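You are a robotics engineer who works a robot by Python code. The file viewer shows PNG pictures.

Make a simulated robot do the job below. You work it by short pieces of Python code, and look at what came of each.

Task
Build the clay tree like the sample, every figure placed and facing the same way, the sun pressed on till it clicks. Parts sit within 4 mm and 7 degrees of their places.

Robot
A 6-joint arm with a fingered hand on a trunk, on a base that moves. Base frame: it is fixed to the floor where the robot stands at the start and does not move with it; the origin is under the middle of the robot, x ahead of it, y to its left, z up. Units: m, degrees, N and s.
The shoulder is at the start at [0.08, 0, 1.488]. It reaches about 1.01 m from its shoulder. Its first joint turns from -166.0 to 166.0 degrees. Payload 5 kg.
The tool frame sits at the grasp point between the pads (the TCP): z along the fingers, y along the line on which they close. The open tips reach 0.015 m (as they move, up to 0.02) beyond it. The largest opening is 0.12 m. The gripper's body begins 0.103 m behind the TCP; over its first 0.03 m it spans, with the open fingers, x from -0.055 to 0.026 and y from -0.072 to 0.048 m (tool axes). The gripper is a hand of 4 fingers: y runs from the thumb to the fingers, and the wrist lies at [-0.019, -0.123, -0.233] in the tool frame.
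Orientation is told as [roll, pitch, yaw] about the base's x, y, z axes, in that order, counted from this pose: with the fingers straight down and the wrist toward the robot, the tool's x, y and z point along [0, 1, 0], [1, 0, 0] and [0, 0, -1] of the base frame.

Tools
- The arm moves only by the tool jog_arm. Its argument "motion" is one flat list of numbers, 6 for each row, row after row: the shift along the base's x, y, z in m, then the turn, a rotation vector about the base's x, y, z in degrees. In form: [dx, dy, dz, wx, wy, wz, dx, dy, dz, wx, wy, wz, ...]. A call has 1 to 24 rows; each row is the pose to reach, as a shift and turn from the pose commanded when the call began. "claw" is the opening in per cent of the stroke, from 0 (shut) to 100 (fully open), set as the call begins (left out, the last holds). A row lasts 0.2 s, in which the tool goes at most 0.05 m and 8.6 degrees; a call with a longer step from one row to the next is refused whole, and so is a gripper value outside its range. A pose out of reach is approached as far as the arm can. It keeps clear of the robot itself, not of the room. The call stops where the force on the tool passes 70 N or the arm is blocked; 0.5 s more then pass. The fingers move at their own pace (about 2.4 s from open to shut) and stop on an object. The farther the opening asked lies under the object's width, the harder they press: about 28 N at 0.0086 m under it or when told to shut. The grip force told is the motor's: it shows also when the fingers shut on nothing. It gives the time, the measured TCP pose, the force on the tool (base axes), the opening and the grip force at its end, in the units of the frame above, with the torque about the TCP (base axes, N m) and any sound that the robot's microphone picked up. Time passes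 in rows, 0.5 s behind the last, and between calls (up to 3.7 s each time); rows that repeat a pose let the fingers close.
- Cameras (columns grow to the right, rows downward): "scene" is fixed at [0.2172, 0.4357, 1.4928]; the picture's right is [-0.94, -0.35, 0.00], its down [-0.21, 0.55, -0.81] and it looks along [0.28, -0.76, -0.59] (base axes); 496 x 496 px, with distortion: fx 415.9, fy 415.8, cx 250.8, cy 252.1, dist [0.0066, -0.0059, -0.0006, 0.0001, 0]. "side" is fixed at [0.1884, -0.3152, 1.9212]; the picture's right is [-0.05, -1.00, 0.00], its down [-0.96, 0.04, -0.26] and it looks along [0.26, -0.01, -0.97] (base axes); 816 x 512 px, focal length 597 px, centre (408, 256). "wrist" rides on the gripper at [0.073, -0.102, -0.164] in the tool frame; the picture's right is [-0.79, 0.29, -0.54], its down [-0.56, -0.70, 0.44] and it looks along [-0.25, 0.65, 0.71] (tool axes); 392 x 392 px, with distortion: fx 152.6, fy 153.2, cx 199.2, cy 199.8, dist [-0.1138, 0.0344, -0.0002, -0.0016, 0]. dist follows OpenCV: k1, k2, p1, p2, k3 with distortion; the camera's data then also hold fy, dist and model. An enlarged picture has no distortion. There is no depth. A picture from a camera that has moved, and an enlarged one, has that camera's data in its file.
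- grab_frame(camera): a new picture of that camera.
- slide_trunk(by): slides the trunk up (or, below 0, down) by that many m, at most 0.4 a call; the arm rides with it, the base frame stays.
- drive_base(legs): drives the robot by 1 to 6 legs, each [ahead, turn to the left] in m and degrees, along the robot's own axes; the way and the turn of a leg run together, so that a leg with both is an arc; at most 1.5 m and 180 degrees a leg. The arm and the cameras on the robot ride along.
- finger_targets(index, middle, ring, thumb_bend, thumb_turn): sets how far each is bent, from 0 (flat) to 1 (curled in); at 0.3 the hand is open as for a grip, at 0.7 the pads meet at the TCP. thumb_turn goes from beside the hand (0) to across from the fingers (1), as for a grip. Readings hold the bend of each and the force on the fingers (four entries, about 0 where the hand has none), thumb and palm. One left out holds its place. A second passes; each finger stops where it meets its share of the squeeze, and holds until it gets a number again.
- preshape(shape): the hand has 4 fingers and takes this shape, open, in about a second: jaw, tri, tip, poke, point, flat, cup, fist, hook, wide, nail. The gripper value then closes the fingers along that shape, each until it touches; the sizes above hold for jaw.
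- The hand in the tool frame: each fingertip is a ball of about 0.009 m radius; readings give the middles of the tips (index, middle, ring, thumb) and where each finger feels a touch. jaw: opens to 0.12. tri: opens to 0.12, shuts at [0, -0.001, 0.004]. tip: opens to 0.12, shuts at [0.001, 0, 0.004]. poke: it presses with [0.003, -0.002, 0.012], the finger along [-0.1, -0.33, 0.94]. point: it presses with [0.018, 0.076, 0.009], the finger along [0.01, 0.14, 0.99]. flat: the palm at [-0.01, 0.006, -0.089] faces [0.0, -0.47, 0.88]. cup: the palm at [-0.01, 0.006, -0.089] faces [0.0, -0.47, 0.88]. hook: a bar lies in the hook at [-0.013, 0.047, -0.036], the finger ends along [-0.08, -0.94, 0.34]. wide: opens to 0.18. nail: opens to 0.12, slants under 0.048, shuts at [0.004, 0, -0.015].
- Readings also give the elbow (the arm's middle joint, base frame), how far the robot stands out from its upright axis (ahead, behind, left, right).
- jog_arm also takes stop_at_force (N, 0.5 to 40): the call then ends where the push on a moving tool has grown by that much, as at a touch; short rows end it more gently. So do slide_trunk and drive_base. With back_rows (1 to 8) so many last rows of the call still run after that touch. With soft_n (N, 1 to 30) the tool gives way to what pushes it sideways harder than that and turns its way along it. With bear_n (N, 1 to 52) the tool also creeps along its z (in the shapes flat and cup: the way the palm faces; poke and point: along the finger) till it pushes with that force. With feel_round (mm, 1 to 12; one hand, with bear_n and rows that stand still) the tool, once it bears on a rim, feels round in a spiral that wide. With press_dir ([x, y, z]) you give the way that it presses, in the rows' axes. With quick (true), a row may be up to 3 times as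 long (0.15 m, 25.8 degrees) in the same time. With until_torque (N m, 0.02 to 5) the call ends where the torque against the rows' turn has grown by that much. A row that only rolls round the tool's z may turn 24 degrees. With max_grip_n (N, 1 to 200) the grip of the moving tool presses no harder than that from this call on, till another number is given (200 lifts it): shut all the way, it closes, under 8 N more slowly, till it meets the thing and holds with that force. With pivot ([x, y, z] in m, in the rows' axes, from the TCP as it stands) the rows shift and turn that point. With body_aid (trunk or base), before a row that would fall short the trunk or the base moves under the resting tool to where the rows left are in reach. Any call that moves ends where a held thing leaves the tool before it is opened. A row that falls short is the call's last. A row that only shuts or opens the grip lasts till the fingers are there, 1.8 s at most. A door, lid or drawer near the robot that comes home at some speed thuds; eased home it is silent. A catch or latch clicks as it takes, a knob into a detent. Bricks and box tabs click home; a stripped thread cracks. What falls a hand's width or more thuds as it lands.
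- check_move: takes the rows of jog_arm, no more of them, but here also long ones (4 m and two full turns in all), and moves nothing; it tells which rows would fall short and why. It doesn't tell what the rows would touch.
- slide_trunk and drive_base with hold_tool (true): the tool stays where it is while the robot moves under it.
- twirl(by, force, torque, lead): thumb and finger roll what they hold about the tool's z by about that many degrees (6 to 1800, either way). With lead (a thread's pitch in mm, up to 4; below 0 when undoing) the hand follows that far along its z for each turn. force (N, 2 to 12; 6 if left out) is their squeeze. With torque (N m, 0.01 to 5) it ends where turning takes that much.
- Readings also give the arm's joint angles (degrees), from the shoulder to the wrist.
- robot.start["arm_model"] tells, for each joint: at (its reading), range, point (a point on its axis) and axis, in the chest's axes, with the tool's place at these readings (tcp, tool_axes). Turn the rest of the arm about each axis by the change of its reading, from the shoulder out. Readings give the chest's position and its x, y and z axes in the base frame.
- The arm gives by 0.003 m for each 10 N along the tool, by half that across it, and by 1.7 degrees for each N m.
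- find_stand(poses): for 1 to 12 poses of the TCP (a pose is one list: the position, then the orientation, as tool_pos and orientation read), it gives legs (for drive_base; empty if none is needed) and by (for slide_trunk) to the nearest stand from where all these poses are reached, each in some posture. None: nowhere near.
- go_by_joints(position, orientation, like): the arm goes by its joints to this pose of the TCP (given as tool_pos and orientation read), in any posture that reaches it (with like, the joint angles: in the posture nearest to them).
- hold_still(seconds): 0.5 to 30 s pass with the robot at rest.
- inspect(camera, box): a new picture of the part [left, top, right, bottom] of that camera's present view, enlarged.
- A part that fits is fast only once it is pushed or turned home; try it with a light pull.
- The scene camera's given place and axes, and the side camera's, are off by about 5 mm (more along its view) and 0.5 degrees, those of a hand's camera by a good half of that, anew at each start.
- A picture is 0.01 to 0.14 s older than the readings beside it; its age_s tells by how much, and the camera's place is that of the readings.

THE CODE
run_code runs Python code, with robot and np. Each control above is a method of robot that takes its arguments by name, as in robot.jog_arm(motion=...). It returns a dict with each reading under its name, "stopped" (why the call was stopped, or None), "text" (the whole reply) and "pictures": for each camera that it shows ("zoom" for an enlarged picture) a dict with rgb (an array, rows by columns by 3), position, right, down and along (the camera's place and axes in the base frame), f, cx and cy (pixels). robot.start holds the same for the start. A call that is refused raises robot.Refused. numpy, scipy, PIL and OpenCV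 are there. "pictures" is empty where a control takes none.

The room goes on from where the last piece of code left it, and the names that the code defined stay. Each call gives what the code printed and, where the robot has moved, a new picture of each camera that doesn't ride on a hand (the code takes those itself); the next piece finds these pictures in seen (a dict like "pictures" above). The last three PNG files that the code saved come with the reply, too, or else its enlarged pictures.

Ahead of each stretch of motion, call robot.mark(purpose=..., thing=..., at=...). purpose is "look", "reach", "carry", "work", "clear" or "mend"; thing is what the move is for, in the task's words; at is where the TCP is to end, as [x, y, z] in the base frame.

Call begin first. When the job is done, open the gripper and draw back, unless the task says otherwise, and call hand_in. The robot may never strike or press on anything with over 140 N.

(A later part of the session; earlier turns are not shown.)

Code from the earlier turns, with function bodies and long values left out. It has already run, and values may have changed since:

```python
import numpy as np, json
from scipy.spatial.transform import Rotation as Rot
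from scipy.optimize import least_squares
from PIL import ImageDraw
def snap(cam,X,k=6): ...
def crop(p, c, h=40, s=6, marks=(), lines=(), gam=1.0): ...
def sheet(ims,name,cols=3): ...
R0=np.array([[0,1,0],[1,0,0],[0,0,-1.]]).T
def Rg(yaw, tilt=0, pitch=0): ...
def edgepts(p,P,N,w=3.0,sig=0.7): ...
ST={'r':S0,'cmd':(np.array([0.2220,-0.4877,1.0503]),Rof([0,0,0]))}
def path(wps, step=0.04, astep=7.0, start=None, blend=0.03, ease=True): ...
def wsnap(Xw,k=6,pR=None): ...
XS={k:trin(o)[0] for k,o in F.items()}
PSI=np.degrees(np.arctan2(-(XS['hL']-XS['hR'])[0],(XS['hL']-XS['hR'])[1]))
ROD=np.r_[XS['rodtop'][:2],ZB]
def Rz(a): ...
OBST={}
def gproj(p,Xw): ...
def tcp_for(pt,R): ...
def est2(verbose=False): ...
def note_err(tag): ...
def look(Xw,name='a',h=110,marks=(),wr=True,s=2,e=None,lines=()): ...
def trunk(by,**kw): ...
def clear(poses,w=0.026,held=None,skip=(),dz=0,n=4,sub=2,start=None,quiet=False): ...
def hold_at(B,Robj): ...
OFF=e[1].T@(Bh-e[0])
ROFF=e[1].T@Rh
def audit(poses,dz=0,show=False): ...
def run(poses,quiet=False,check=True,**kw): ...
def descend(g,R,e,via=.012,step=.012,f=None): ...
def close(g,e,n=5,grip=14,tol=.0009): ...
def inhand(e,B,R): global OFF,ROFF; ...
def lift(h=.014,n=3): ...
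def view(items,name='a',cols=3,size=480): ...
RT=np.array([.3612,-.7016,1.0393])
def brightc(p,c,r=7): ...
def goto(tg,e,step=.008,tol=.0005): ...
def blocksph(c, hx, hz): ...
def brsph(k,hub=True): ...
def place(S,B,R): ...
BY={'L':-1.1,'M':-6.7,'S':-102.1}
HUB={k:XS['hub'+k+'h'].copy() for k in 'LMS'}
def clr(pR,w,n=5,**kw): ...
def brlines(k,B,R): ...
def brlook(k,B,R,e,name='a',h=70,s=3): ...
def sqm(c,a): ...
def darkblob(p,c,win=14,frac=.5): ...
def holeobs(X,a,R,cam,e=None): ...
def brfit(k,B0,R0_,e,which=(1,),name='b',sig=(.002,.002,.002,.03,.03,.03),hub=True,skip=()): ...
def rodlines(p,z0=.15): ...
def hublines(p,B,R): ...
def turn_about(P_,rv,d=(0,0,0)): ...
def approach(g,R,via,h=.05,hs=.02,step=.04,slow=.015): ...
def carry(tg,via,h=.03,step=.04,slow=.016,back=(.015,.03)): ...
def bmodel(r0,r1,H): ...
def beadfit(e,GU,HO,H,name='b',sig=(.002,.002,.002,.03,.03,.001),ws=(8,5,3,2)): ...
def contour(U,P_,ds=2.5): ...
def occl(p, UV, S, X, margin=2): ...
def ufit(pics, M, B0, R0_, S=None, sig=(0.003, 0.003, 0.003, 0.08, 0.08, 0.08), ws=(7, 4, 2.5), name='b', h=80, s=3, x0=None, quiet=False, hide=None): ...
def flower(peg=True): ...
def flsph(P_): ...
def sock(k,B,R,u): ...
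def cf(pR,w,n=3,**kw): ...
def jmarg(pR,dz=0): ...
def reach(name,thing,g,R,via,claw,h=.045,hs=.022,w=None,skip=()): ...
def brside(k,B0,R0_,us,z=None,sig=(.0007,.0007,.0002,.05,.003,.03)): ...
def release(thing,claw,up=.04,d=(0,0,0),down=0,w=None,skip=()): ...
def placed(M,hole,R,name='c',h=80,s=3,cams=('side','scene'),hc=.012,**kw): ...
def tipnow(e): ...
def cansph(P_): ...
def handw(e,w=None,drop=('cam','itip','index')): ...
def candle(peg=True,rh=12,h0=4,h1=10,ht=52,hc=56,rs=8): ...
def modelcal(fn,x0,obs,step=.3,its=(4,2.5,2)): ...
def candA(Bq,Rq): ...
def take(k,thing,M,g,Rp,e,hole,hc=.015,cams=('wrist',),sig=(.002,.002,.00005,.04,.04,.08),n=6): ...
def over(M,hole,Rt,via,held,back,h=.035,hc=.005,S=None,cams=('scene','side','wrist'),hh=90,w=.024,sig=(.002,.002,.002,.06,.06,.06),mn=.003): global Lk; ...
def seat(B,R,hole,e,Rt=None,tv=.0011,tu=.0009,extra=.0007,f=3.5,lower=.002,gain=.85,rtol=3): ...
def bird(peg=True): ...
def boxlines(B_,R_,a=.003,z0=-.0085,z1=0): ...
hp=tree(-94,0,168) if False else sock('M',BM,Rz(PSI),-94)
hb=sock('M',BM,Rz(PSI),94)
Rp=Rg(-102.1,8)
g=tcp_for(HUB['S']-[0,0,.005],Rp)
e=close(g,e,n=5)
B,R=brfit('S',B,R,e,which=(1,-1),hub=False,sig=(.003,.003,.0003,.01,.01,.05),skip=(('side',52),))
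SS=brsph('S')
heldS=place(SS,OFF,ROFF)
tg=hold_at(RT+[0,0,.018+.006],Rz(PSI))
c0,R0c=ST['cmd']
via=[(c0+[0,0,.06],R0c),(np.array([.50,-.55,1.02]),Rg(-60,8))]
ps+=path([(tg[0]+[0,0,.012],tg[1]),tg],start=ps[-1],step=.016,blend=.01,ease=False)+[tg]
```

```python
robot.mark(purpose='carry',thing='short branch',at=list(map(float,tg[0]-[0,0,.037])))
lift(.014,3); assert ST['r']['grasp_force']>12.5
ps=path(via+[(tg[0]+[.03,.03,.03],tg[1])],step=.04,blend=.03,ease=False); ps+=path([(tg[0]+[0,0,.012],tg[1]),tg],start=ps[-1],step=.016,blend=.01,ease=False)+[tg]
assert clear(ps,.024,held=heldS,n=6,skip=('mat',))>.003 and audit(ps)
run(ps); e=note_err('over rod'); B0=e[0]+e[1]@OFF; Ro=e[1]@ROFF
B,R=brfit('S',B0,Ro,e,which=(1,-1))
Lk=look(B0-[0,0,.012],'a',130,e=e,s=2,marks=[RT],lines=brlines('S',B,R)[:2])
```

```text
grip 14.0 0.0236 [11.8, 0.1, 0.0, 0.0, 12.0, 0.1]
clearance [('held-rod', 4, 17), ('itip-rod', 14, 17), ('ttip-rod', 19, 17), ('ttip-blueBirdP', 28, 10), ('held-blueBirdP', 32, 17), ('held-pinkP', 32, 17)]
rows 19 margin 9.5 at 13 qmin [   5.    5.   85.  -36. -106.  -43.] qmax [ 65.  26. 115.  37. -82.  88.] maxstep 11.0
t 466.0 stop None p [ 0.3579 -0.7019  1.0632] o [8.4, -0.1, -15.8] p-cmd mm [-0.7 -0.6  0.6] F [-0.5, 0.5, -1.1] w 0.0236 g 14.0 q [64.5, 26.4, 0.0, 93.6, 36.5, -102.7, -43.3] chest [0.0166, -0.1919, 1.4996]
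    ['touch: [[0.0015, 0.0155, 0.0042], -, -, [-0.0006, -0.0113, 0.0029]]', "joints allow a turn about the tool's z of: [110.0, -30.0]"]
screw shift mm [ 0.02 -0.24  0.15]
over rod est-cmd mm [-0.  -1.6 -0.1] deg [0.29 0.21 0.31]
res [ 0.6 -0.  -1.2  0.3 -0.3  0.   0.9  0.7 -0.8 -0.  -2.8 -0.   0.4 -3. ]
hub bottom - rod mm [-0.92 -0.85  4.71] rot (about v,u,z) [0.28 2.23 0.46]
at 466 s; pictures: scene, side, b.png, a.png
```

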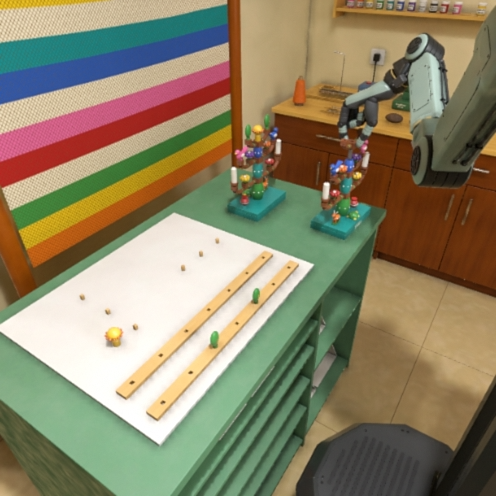

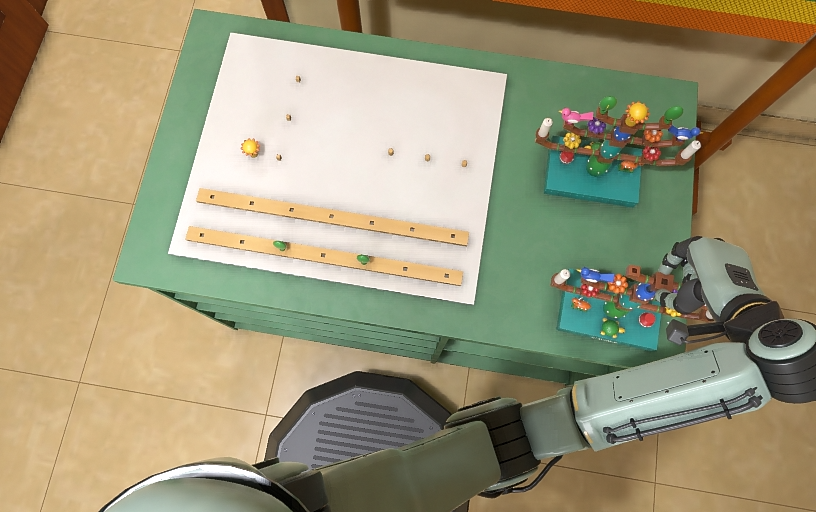

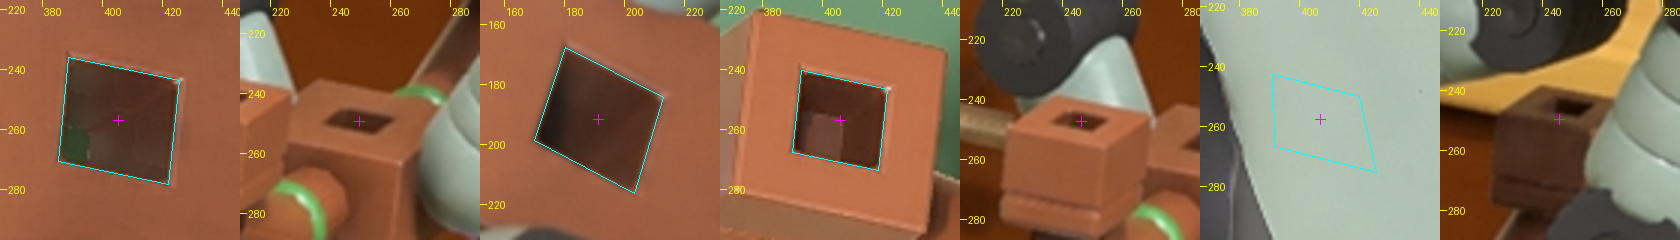

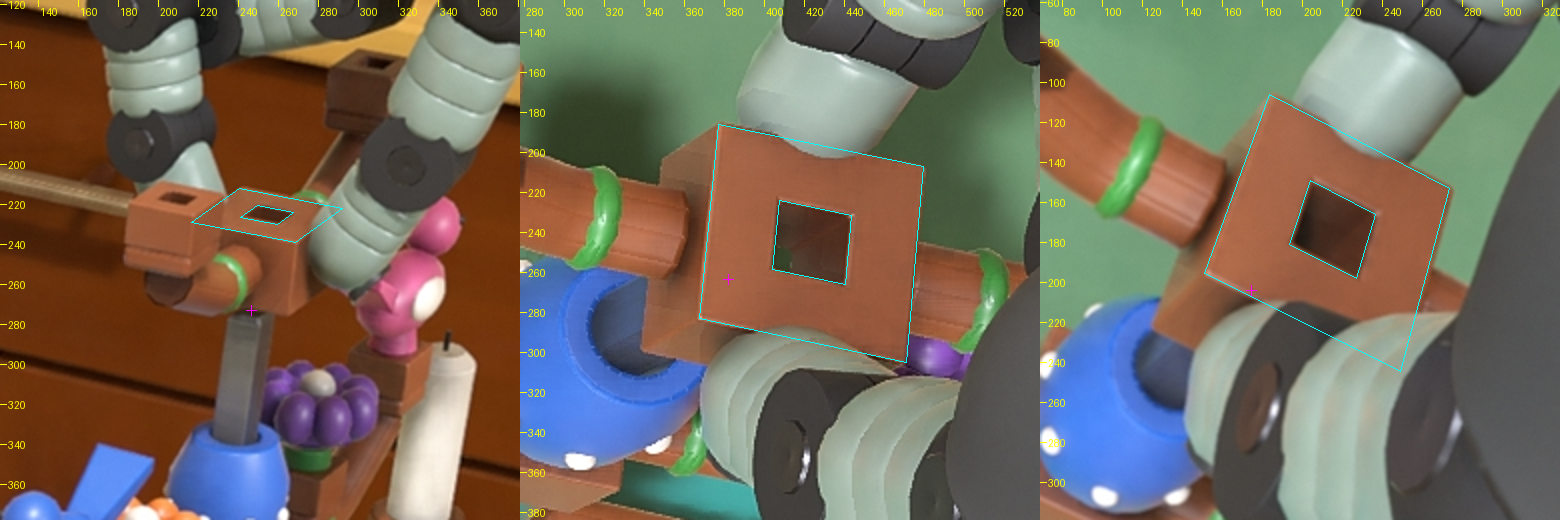

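```python
B,R=brfit('S',B,R,e,which=(1,),name=None or 'b')
def blk(B_,R_,c,a,h): return boxlines(B_+R_@np.array(c)*1e-3,R_,a*1e-3,-h*1e-3,0)
its=[]
for cam in('scene','side','wrist'):
    for c,a,h in(((0,0,0),12.75,18),((0,52,20),8,13)):
        X=B+R@(np.array(c)-[0,0,h/2])*1e-3; p=wsnap(X,6,e) if cam=='wrist' else snap(cam,X)
        its.append((p,gproj(p,X),{'scene':50,'side':90,'wrist':90}[cam],dict(lines=[gproj(p,l) for l in blk(B,R,c,a,h)])))
view(its[0::2]+its[1::2],'a',3,size=540)
```

```text
res [ 0.2  0.3 -0.9 -0.2 -0.4  0.   0.1  0.4 -0.9 -0.2]
hub bottom - rod mm [-1.09 -0.66  5.05] rot (about v,u,z) [0.1  2.29 0.3 ]
tile 0 x0,y0 197 194 scale 5
tile 1 x0,y0 319 165 scale 3
tile 2 x0,y0 109 104 scale 3
tile 3 x0,y0 200 200 scale 5
tile 4 x0,y0 318 169 scale 3
tile 5 x0,y0 111 107 scale 3
at 466 s; pictures: b.png, a.png
```

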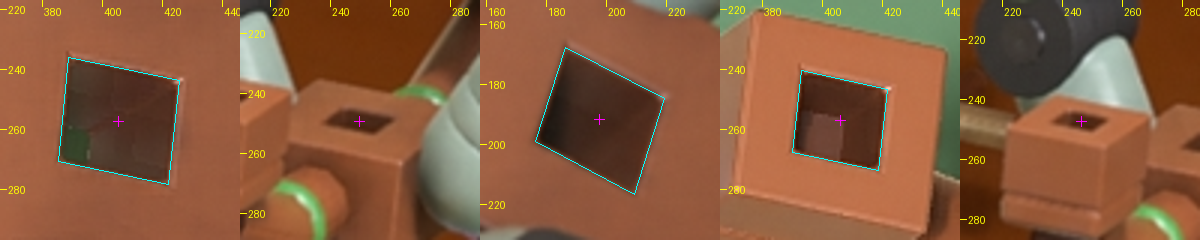

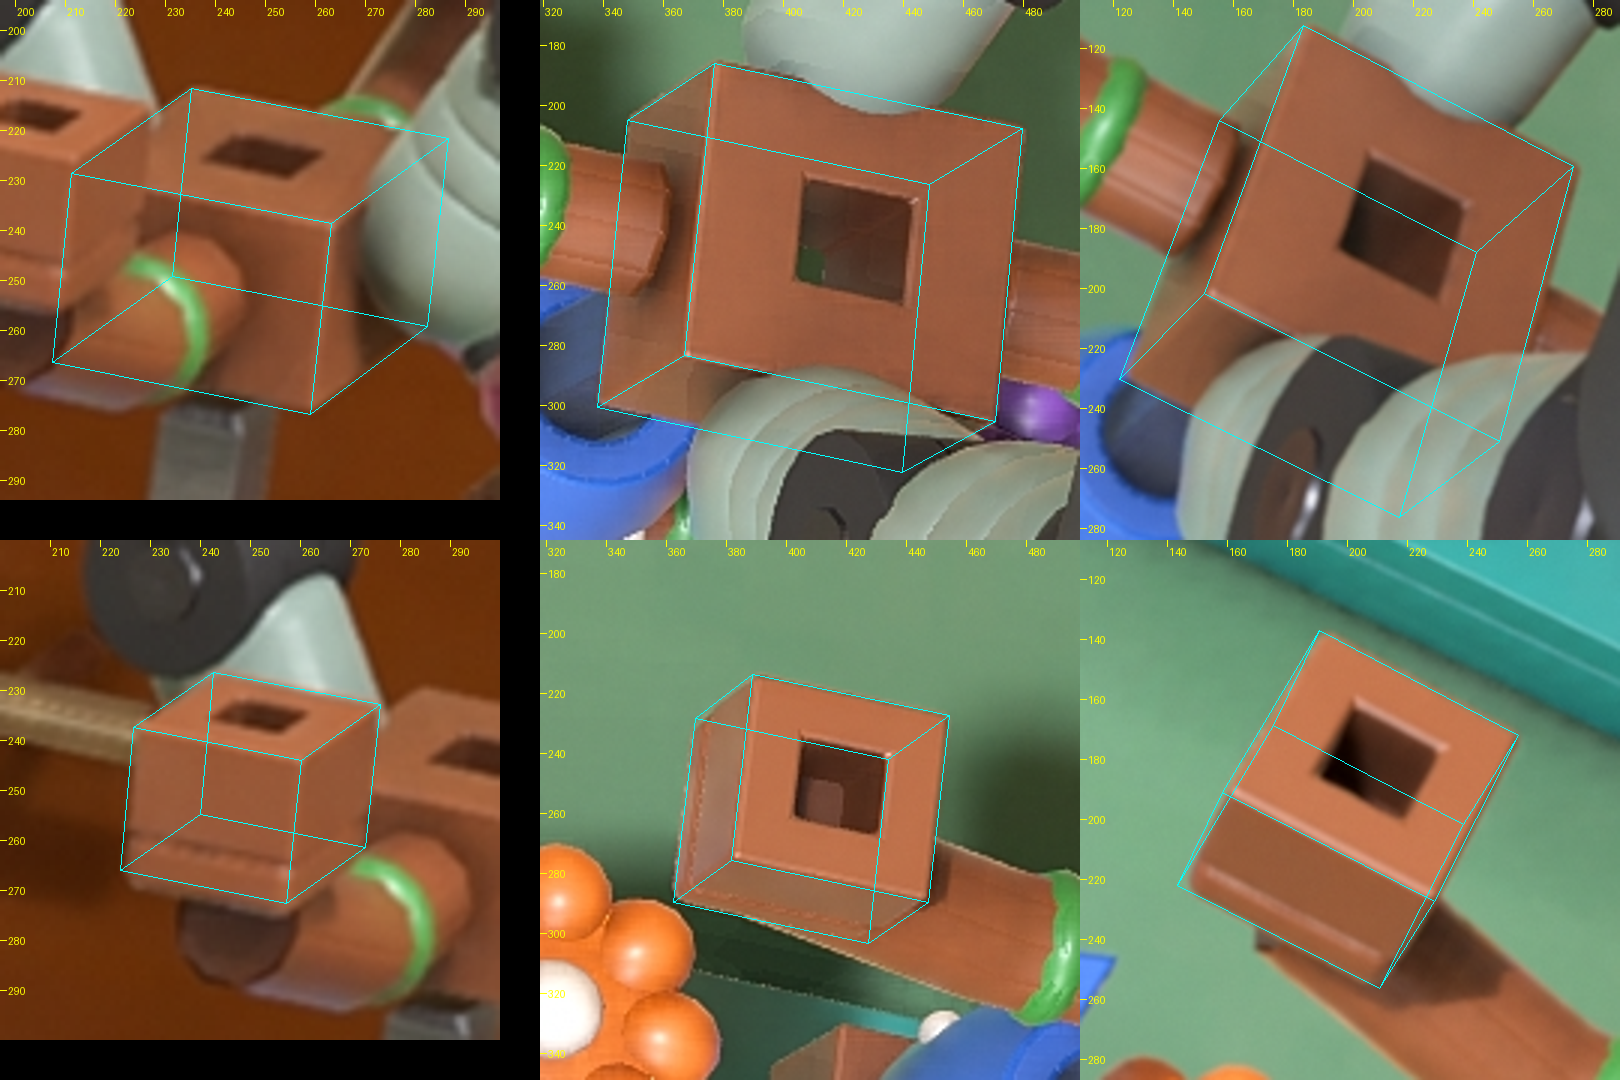

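```python
inhand(e,B,R); ST['cmd']=e
tg=hold_at(RT+[0,0,.018+.004],Rz(PSI))
run([tg,tg],quiet=True); e=note_err('trim'); B0=e[0]+e[1]@OFF; Ro=e[1]@ROFF
print((B0+Ro@[0,0,-.018]-RT)*1e3)
B,R=brfit('S',B0,Ro,e,which=(1,),sig=(.002,.002,.002,.02,.015,.02))
```

```text
screw shift mm [ 0.3   0.31 -0.12]
trim est-cmd mm [ 0.1 -0.6 -1.3] deg [-0.24  0.31 -0.37]
[-0.0364 -0.6648  2.6825]
res [ 0.2  0.5 -0.   0.3 -0.2 -0.8  0.1 -0.2  0.   0.2]
hub bottom - rod mm [-1.4  -0.07  3.39] rot (about v,u,z) [-0.51 -0.    1.66]
at 467 s; pictures: scene, side, b.png
```

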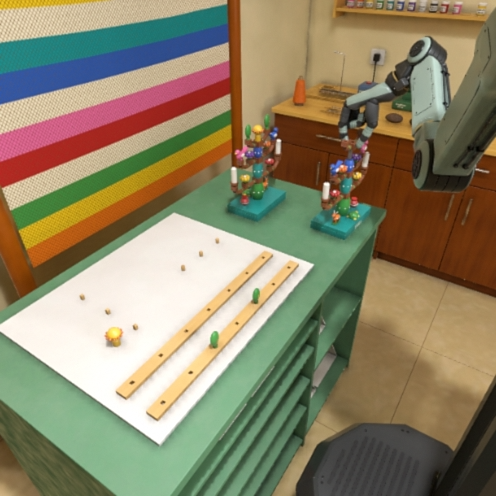

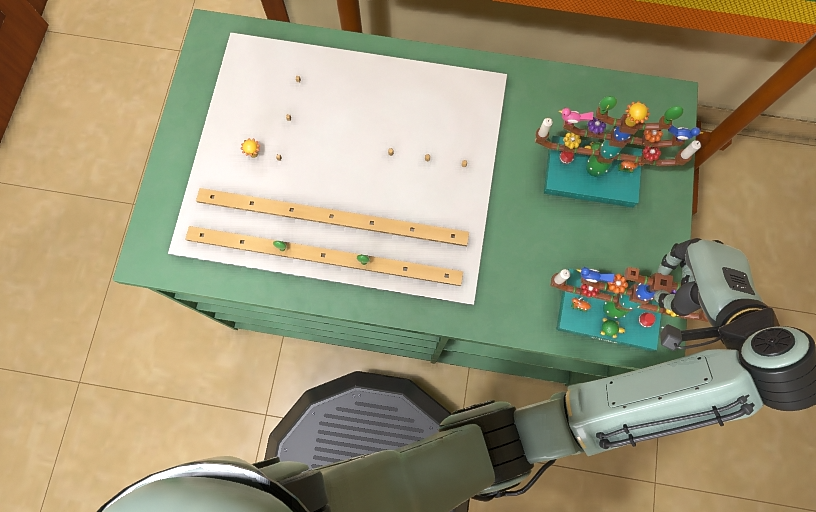

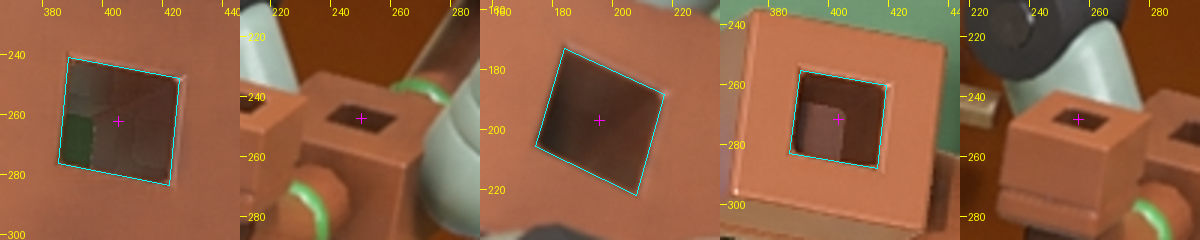

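```python
print(ST['r']['text'][:900])
its=[]
for cam in('scene','side','wrist'):
    c,a,h=((0,0,0),12.75,18)
    X=B+R@(np.array(c)-[0,0,h/2])*1e-3; p=wsnap(X,6,e) if cam=='wrist' else snap(cam,X)
    its.append((p,gproj(p,X),{'scene':60,'side':90,'wrist':90}[cam],dict(lines=[gproj(p,l) for l in blk(B,R,c,a,h)+blk(RT,Rz(PSI),(0,0,0),4,25)])))
view(its,'a',3,size=600)
```

```text
clock: 466.9
tool_pos: [0.3595, -0.7036, 1.0611]
orientation: [8.0, -2.2, -16.4]
wrist_force: [0.0, -0.1, -0.6]
wrist_torque: [0.01, 0.01, 0.02]
gripper_width: 0.0223
grasp_force: 13.8
shape: tip
bend: [0.62, 1.0, 1.0, 0.64, 1.0]
finger forces: [12.0, 0.0, 0.1, 0.1, 11.9, 0.1]
fingertips: [[0.002, 0.0208, 0.0044], [-0.0116, -0.0023, -0.0693], [-0.0337, -0.0046, -0.0766], [-0.0003, -0.019, 0.0032]]
touch: [[0.0012, 0.0136, 0.0034], -, -, [0.0002, -0.0126, 0.0029]]
joint angles: [65.2, 25.1, 0.0, 94.7, 37.8, -101.0, -43.6]
elbow: [0.1421, -0.407, 1.1507]
joints allow a turn about the tool's z of: [110.0, -40.0]
trunk travel left (down, up): [-0.779, 0.061]
robot x, y, heading: [0.0172, -0.1892, -11.2]
stands out: [0.487, 0.296, 0.338, 0.531]
chest position: [0.0168, -0.192, 1.4996]
chest axes: [[0.9808, -0.1949, -0.0003], [0.1949, 0.9808, 0.0003], [0.0002, -0.0004, 1.0]]
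tile 0 x0,y0 188 188 scale 5
tile 1 x0,y0 319 169 scale 3
tile 2 x0,y0 108 102 scale 3
at 467 s; pictures: a.png
```

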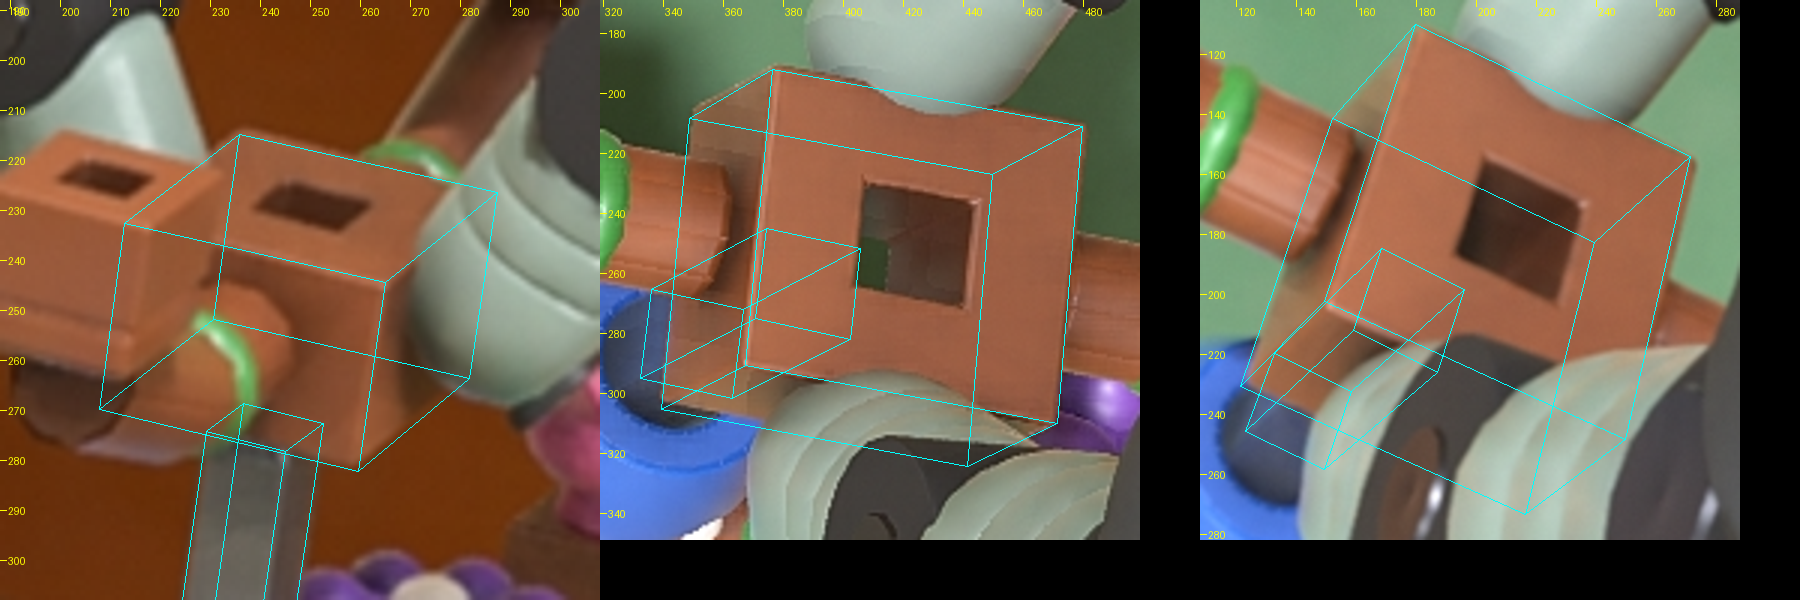

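```python
def edgefit(pics,segs,B0,R0_,e,extra=(),sig=(.002,.002,.002,.05,.05,.05),ws=(4,2.5,2),name='a',S=None):
    # segs: {pic key: list of (a,b) model segments in mm}
    x=np.zeros(6); sig=np.array(sig)
    def W(x,P_): return B0+x[:3]+P_@(Rot.from_rotvec(x[3:]).as_matrix()@R0_).T
    for ww in ws:
        D=[]
        for k,L in segs.items():
            p=pics[k]; QQ=[];NN=[]
            for a,b in L:
                a,b=np.array(a)*1e-3,np.array(b)*1e-3; Q=a+(b-a)*np.linspace(.12,.88,9)[:,None]; UV=gproj(p,W(x,Q)); t=UV[-1]-UV[0]; t/=np.linalg.norm(t); ok=~occl(p,UV,S,B0) if S is not None else np.ones(9,bool)
                QQ.append(Q[ok]); NN.append(np.tile([-t[1],t[0]],(ok.sum(),1)))
            Q=np.concatenate(QQ);N=np.concatenate(NN); E,st=edgepts(p,gproj(p,W(x,Q)),N,ww); D.append((p,Q,N,E))
        def f(x): return np.concatenate([((gproj(p,W(x,Q))-E)*N).sum(1)*(0.5 if 'pR' in p else 1)*0.4 for p,Q,N,E in D]+[(gproj(p,W(x,np.array([q])*1e-3))[0]-u)*(0.5 if 'pR' in p else 1) for p,q,u in extra])
        def g(x): r=f(x); return np.r_[np.sign(r)*np.sqrt(4*0.25**2*np.log1p((r/0.25)**2/2)),x/sig*0.7]
        x=least_squares(g,x,x_scale=[.001]*3+[.02]*3).x
    ims=[]
    for p,Q,N,E in D:
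        c=gproj(p,W(x,Q)).mean(0); h=int(np.ptp(gproj(p,W(x,Q)),axis=0).max()/2+15); s=max(1,520//(2*h)); im=crop(p,c,h,s); l,t=int(round(c[0]-h)),int(round(c[1]-h)); d=ImageDraw.Draw(im)
        for u,v in zip(gproj(p,W(x,Q)),E):
            a,b=(u[0]-l)*s,(u[1]-t)*s; d.ellipse([a-1,b-1,a+1,b+1],fill=(0,255,255)); a,b=(v[0]-l)*s,(v[1]-t)*s; d.point([a,b],fill=(255,255,0))
        ims.append(im); r=((gproj(p,W(x,Q))-E)*N).sum(1); print(len(r),np.median(abs(r)).round(2),end=' | ')
    sheet(ims,name,3); print()
    return B0+x[:3],Rot.from_rotvec(x[3:]).as_matrix()@R0_
a=12.75
Xh=B+R@[0,0,-.009]; Xs=B+R@[0,.052,.0135]
pics={'sh':snap('scene',Xh),'dh':snap('side',Xh),'wh':wsnap(Xh,6,e),'ss':snap('scene',Xs),'ds':snap('side',Xs),'ws':wsnap(Xs,6,e)}
view([(pics[k],gproj(pics[k],Xh if k[1]=='h' else Xs),{'s':45,'d':90,'w':90}[k[0]]) for k in pics],'a',3,size=560)
```

```text
tile 0 x0,y0 203 203 scale 6
tile 1 x0,y0 319 169 scale 3
tile 2 x0,y0 108 102 scale 3
tile 3 x0,y0 204 199 scale 6
tile 4 x0,y0 316 164 scale 3
tile 5 x0,y0 110 105 scale 3
at 467 s; pictures: a.png
```

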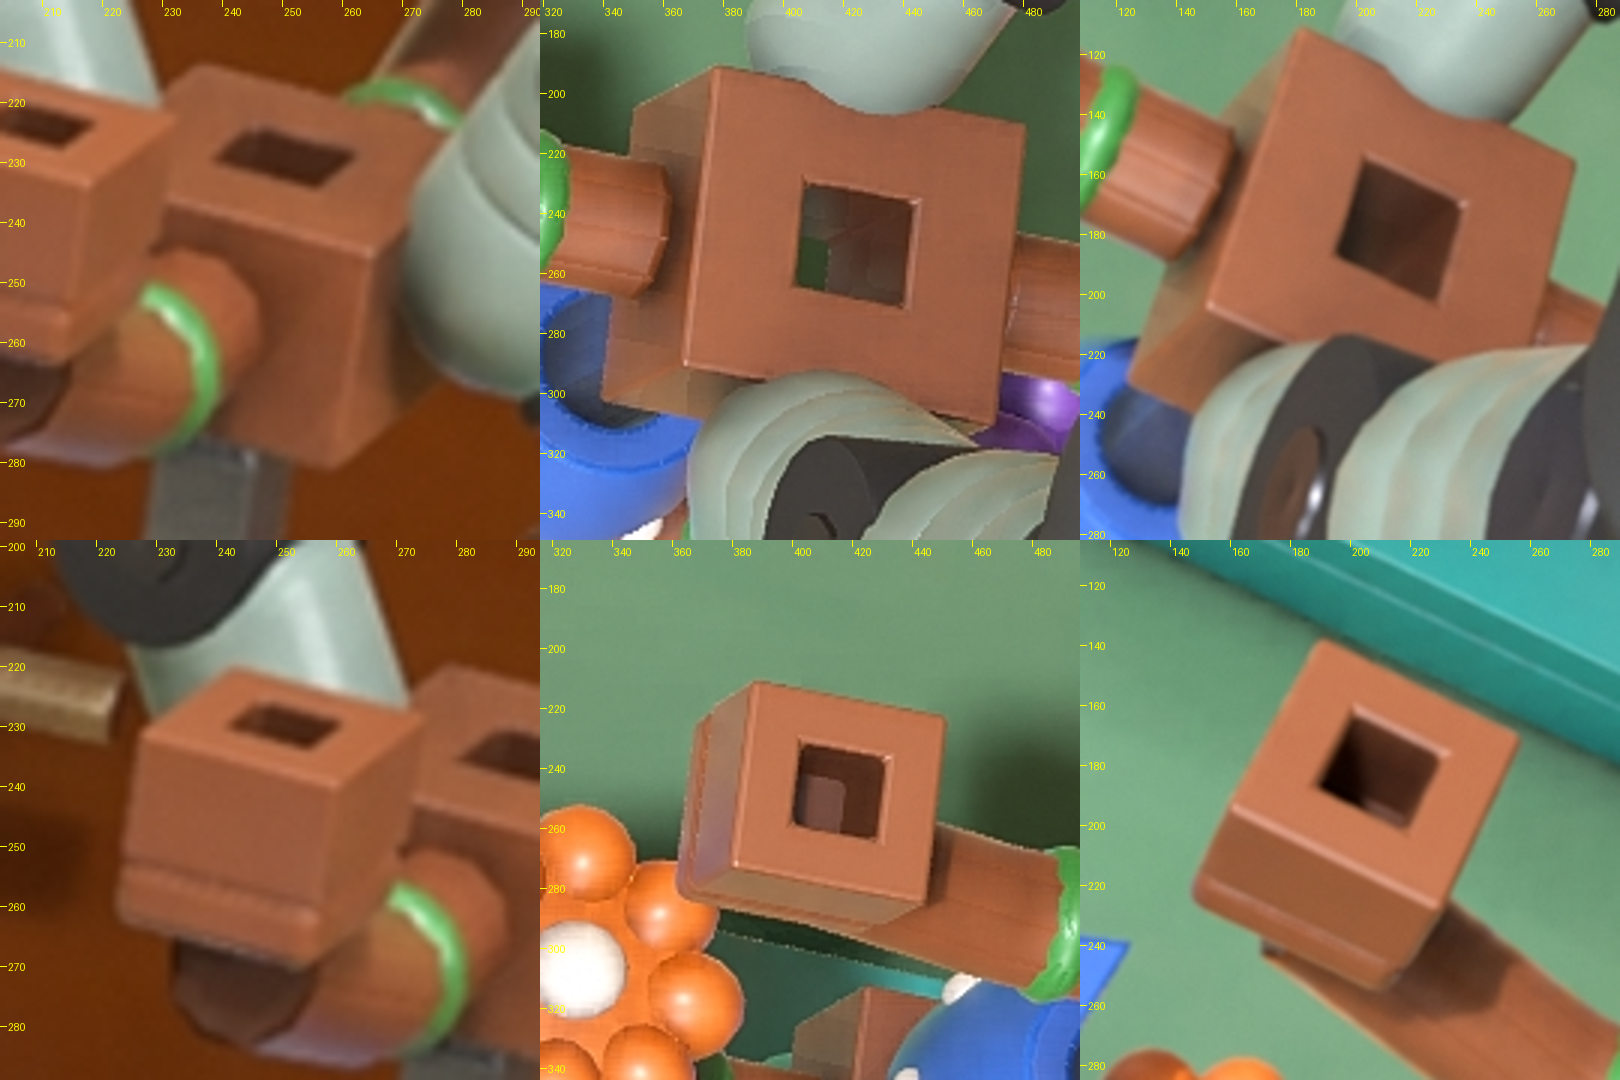

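```python
O=[('dh',(1,1,0),(377,191)),('dh',(1,-1,0),(480.7,210.7)),('dh',(-1,1,0),(367,290.3)),('dh',(-1,-1,0),(470.7,309.7)),('dh',(1,1,1),(350.3,204.7)),('dh',(-1,1,1),(339.7,301.7)),
('wh',(1,1,0),(181,111)),('wh',(1,-1,0),(273.7,155.7)),('wh',(-1,1,0),(150,203.7)),('wh',(-1,1,1),(123.3,229.3)),
('sh',(1,-1,0),(236.5,213.5)),('sh',(-1,1,0),(265,245)),('sh',(-1,1,1),(258.8,281.3))]
O2=[('ds',(416.3,247.7)),('ss',(251.7,230)),('ws',(210.3,181))]
def f(x):
    Rr=Rot.from_rotvec(x[3:6]).as_matrix()@R; r=[]
    for k,q,u in O: r+=list((gproj(pics[k],B+x[:3]*1e-3+Rr@np.array([q[0]*x[6],q[1]*x[6],-q[2]*x[7]])*1e-3)-u-(x[8:10] if k[0]=='w' else 0))*(.6 if k[0]=='w' else 1))
    for k,u in O2: r+=list((gproj(pics[k],B+x[:3]*1e-3+Rr@np.array([0,52,20])*1e-3)-u-(x[8:10] if k[0]=='w' else 0))*(.6 if k[0]=='w' else 1.3))
    return np.r_[r,(x[7]-18)*2,x[8:10]*.5]
s=least_squares(f,[0,0,0,0,0,0,12.75,18,0,0],x_scale=[1,1,1,.02,.02,.02,1,1,1,1]); print(s.x.round(3)); print(f(s.x).round(1))
B2=B+s.x[:3]*1e-3; R2=Rot.from_rotvec(s.x[3:6]).as_matrix()@R
print('bottom-rod',((B2+R2@[0,0,-.018]-RT)*1e3).round(2),Rot.from_matrix(Rz(-PSI)@R2).as_euler('xyz',degrees=True).round(2))
```

```text
[ 0.147 -0.02   0.155 -0.004 -0.029 -0.005 12.737 17.626 -0.723 -1.816]
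[ 0.7  0.   0.1 -0.1 -0.1 -0.1 -0.1  0.3  0.2  0.4 -0.   0.7  0.5 -0.4 -0.2 -0.4 -0.  -0.1 -0.2  0.1 -0.6  0.4 -0.4 -0.1 -0.7  0.2 -0.1  0.5 -0.7
 -0.6 -0.4  0.1 -0.7 -0.4 -0.9]
bottom-rod [-0.74 -0.17  3.55] [-0.35 -1.66  1.4 ]
at 467 s; pictures: none, as the robot has not moved
```

```python
B,R=B2,R2; inhand(e,B,R); ST['cmd']=e
Rt_=Rz(PSI)@Rot.from_euler('xyz',[0,-.6,.2],degrees=True).as_matrix()
tg=hold_at(RT+[0,0,.0035]+Rt_@[0,0,.018],Rt_); print((tg[0]-e[0])*1e3)
run([tg,tg],quiet=True); e=note_err('trim'); B0=e[0]+e[1]@OFF; Ro=e[1]@ROFF
print((B0+Ro@[0,0,-.018]-RT)*1e3, ST['r']['gripper_width'],ST['r']['touch'])
def hubfit(B0,Ro,e):
    Xh=B0+Ro@[0,0,-.009]; Xs=B0+Ro@[0,.052,.0135]
    pics={'sh':snap('scene',Xh),'dh':snap('side',Xh),'ss':snap('scene',Xs),'ds':snap('side',Xs)}
    a=12.74;h=-17.7;b=8
    segs={'dh':[((a,a,0),(a,a*.4,0)),((a,-a,0),(a,-a*.5,0)),((a,-a,0),(a*.4,-a,0)),((-a,-a,0),(-a*.7,-a,0)),((a,a,0),(a,a,h)),((a,a,h),(a*.7,a,h)),((-a,a,h),(-a*.4,a,h)),((-a,a,h),(-a,a*.5,h))],
    'sh':[((a,-a,0),(0,-a,0)),((a,-a,0),(a,-a*.4,0)),((-a,a,h),(-a*.5,a,h)),((-a,a,h),(-a,0,h))]}
    ex=[]
    for cam in('side','scene'):
        for q,aa in(((0,0,0),.0045),((0,52,20),.0035)):
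            p,m,C=holeobs(B0+Ro@np.array(q)*1e-3,aa,Ro,cam,e); ex.append((p,q,m))
    B,R=edgefit(pics,segs,B0,Ro,e,extra=ex,ws=(6,4,2.5,2))
    print('bottom-rod',((B+R@[0,0,-.018]-RT)*1e3).round(2),Rot.from_matrix(Rz(-PSI)@R).as_euler('xyz',degrees=True).round(2)); return B,R
B,R=hubfit(B0,Ro,e)
```

```text
[ 1.0048  0.0135 -0.0376]
screw shift mm [-0.44 -0.3   0.08]
trim est-cmd mm [1.  0.3 0.7] deg [ 0.27 -0.08  0.29]
[0.9829 0.3885 4.2092] 0.022 [[0.001, 0.0143, 0.0036], None, None, [-0.0004, -0.0122, 0.0032]]
72 0.22 | 36 0.25 | 
bottom-rod [1.07 0.07 4.42] [-0.02 -0.8   0.01]
at 467 s; pictures: scene, side, a.png
```

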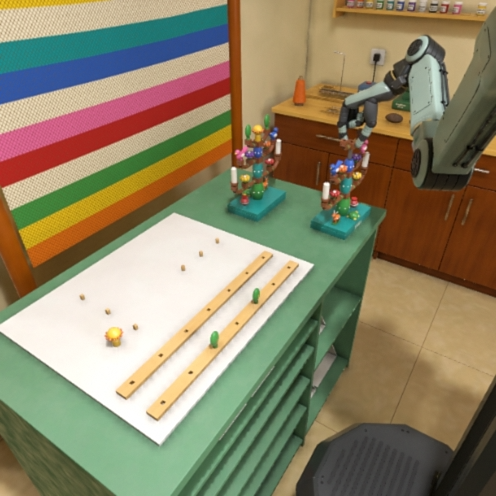

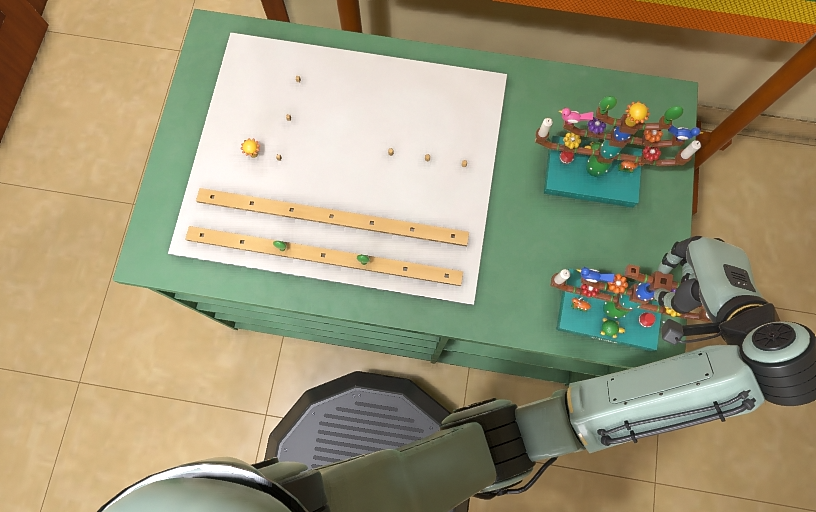

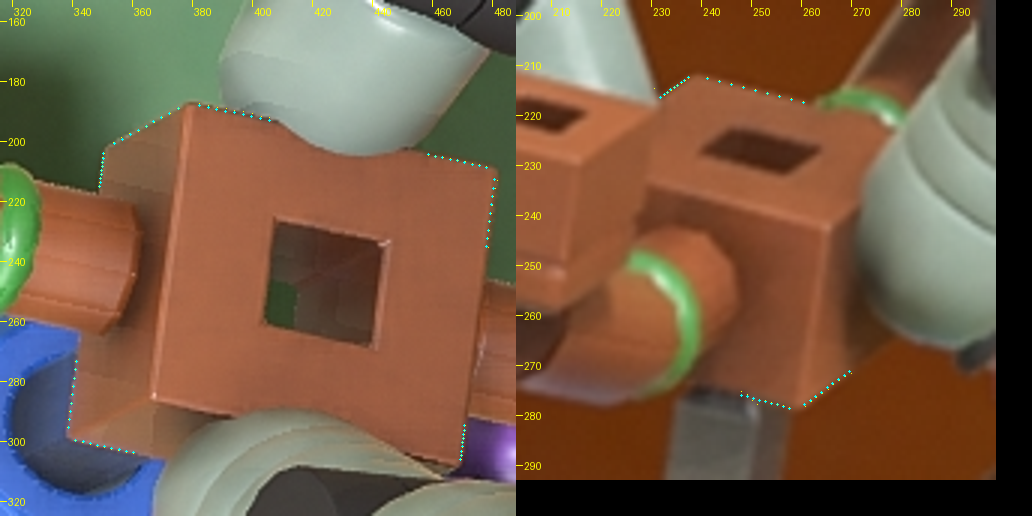

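```python
inhand(e,B,R); ST['cmd']=e
tg=(e[0]+[-.0007,0,-.001],e[1])
run([tg,tg],quiet=True); e=note_err('trim'); B0=e[0]+e[1]@OFF; Ro=e[1]@ROFF
print((B0+Ro@[0,0,-.018]-RT)*1e3, ST['r']['gripper_width'],ST['r']['touch'])
B,R=hubfit(B0,Ro,e)
```

```text
screw shift mm [ 0.46 -0.23  0.22]
trim est-cmd mm [-0.4  0.2  0.6] deg [-0.05 -0.05 -0.01]
[0.0087 0.2902 4.0146] 0.022 [[0.001, 0.0144, 0.0046], None, None, [-0.0002, -0.0115, 0.003]]
72 0.23 | 36 0.25 | 
bottom-rod [-0.13  0.35  3.92] [-0.03 -0.7  -0.  ]
at 468 s; pictures: scene, side, a.png
```

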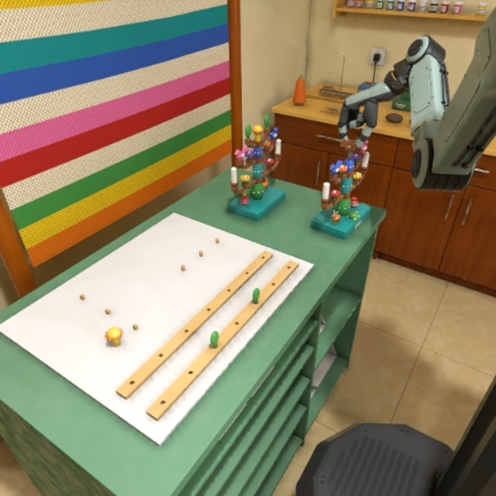

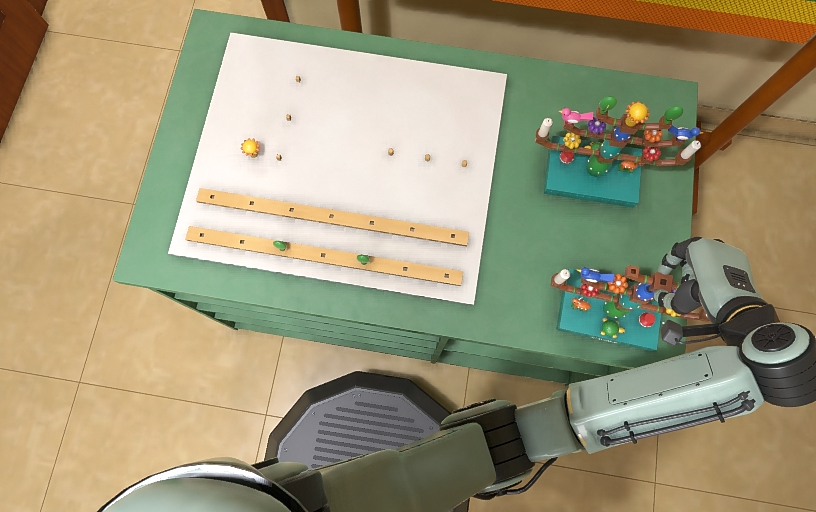

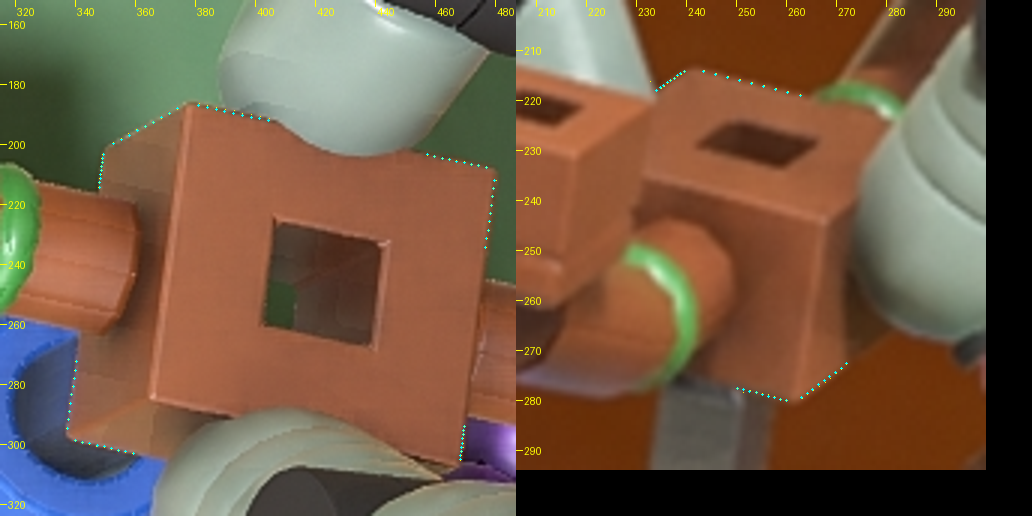

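```python
inhand(e,B,R); ST['cmd']=e
r=trunk(-.0365,stop_at_force=4); e=est2(); B0=e[0]+e[1]@OFF; Ro=e[1]@ROFF
print('hub top h',(B0-ROD)*1e3)
B,R=brfit('S',B0,Ro,e,which=(1,),skip=(('side',0),('scene',0),('wrist',0)),hub=False,sig=(.001,.001,.002,.03,.02,.03)); print((B-ROD)*1e3)
Lk=look(B0-[0,0,.012],'a',130,e=e,s=2)
```

```text
t 470.7 stop the force on the tool changed by as much as was asked; the commanded pose is now the measured one p [ 0.3581 -0.7019  1.0267] o [8.6, -1.1, -17.3] p-cmd mm [-1.8  0.1  2.9] F [0.0, 0.3, -0.3] w 0.0225 g 13.8 q [64.8, 25.6, 0.0, 94.6, 36.9, -101.5, -42.1] chest [0.016, -0.1908, 1.4639]
    ['touch: [[0.0011, 0.0133, 0.0039], -, -, [-0.0003, -0.0122, 0.0033]]']
hub top h [ -0.7002   0.628  197.0532]
res [-0.1  0.2 -0.2 -0.3]
hub bottom - rod mm [ -0.26   0.24 -30.72] rot (about v,u,z) [-0.24 -0.54 -1.2 ]
[ -0.3874   0.3344 196.3509]
at 471 s; pictures: scene, side, b.png, a.png
```

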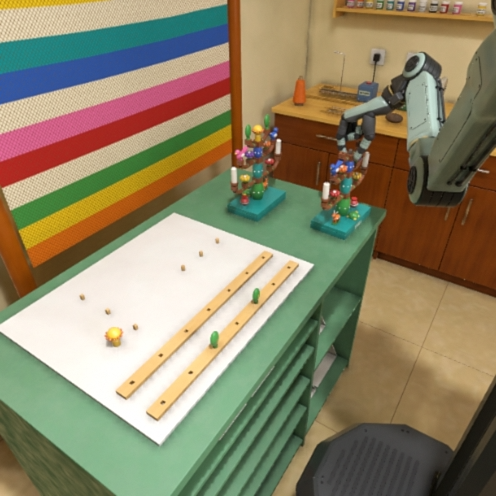

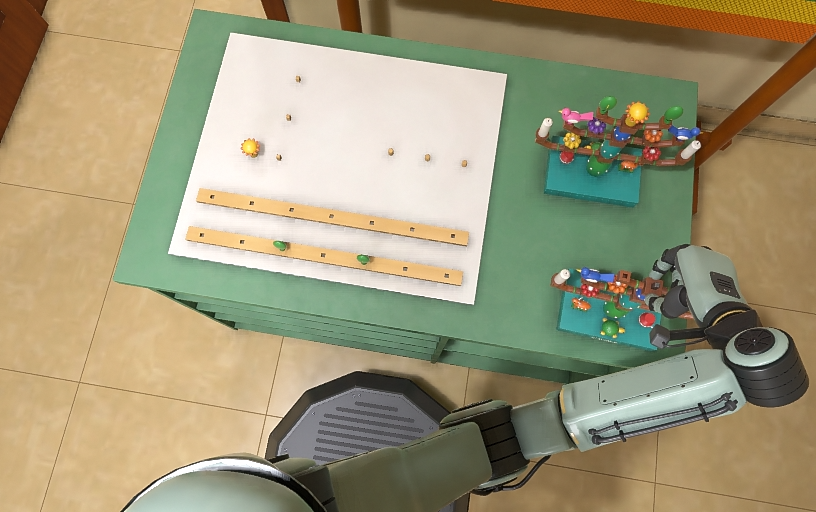

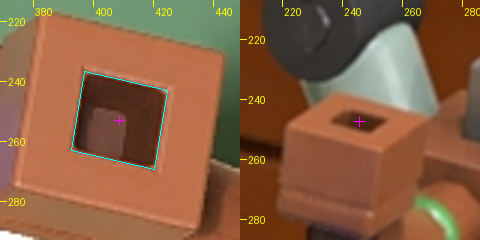

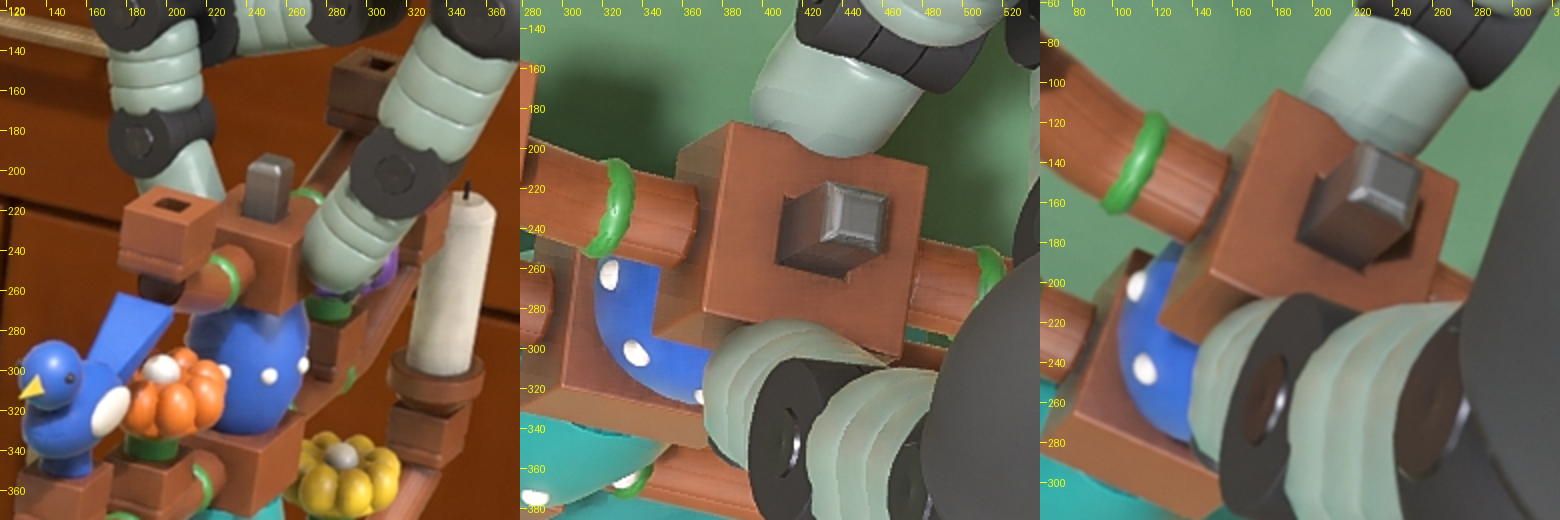

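```python
release('short branch',34,up=.045)
BSm,RSm=brside('S',ROD+[0,0,.196],Rz(PSI-1),[(52,['side','scene']),(-52,['scene'])],sig=(.0005,.0005,.0002,.02,.003,.03))
OBST['SP']=place(SS,BSm,RSm)
print(XS)
```

```text
clearance [('itip-rod', 12, 0), ('itip-blueP', 13, 0), ('curl-rod', 15, 0), ('ttip-rod', 16, 0)]
res [-0.   0.4 -0.3 -0.3  0.5  0. ]
S hub top [  0.7   0.  196. ] rot (about v,u,z) [-0.    0.02 -0.29]
{'hL': array([ 0.3669, -0.6408,  0.8302]), 'hR': array([ 0.3356, -0.7566,  0.8303]), 'hF': array([ 0.3244, -0.6915,  0.8302]), 'rackhole': array([ 0.567 , -0.1803,  0.8192]), 'hubSh': array([ 0.5626, -0.4673,  0.8271]), 'hubLh': array([ 0.8454, -0.3941,  0.8271]), 'hubMh': array([ 0.8076, -0.2172,  0.8272]), 'L0': array([ 0.8479, -0.2661,  0.8512]), 'L1': array([ 0.8468, -0.322 ,  0.8371]), 'L2': array([ 0.844 , -0.466 ,  0.8371]), 'L3': array([ 0.8428, -0.5221,  0.8512]), 'M0': array([ 0.8186, -0.1238,  0.8512]), 'M1': array([ 0.8133, -0.1695,  0.8372]), 'M2': array([ 0.802 , -0.2649,  0.8372]), 'M3': array([ 0.7966, -0.3105,  0.8512]), 'S0': array([ 0.6136, -0.4782,  0.8471]), 'S1': array([ 0.5118, -0.4564,  0.8471]), 'rodtop': array([ 0.3612, -0.7016,  1.0393]), 'red': array([0.6169, 0.0544, 0.8396]), 'yellow': array([ 0.5221, -0.007 ,  0.8395]), 'orange': array([ 0.5163, -0.4151,  0.8396]), 'purple': array([ 0.4382, -0.3983,  0.8396]), 'syel': array([ 0.6554, -0.6324,  0.937 ]), 'sred': array([ 0.6255, -0.7732,  0.9372]), 'spur': array([ 0.6506, -0.6559,  1.0055]), 'greentop': array([0.6733, 0.0651, 0.8679]), 'tealtop': array([ 0.6639, -0.1928,  0.8595]), 'bluebeadtop': array([ 0.7134, -0.2558,  0.8434])}
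at 473 s; pictures: scene, side, 1628_zoom.png, 1629_zoom.png, 1630_zoom.png
```

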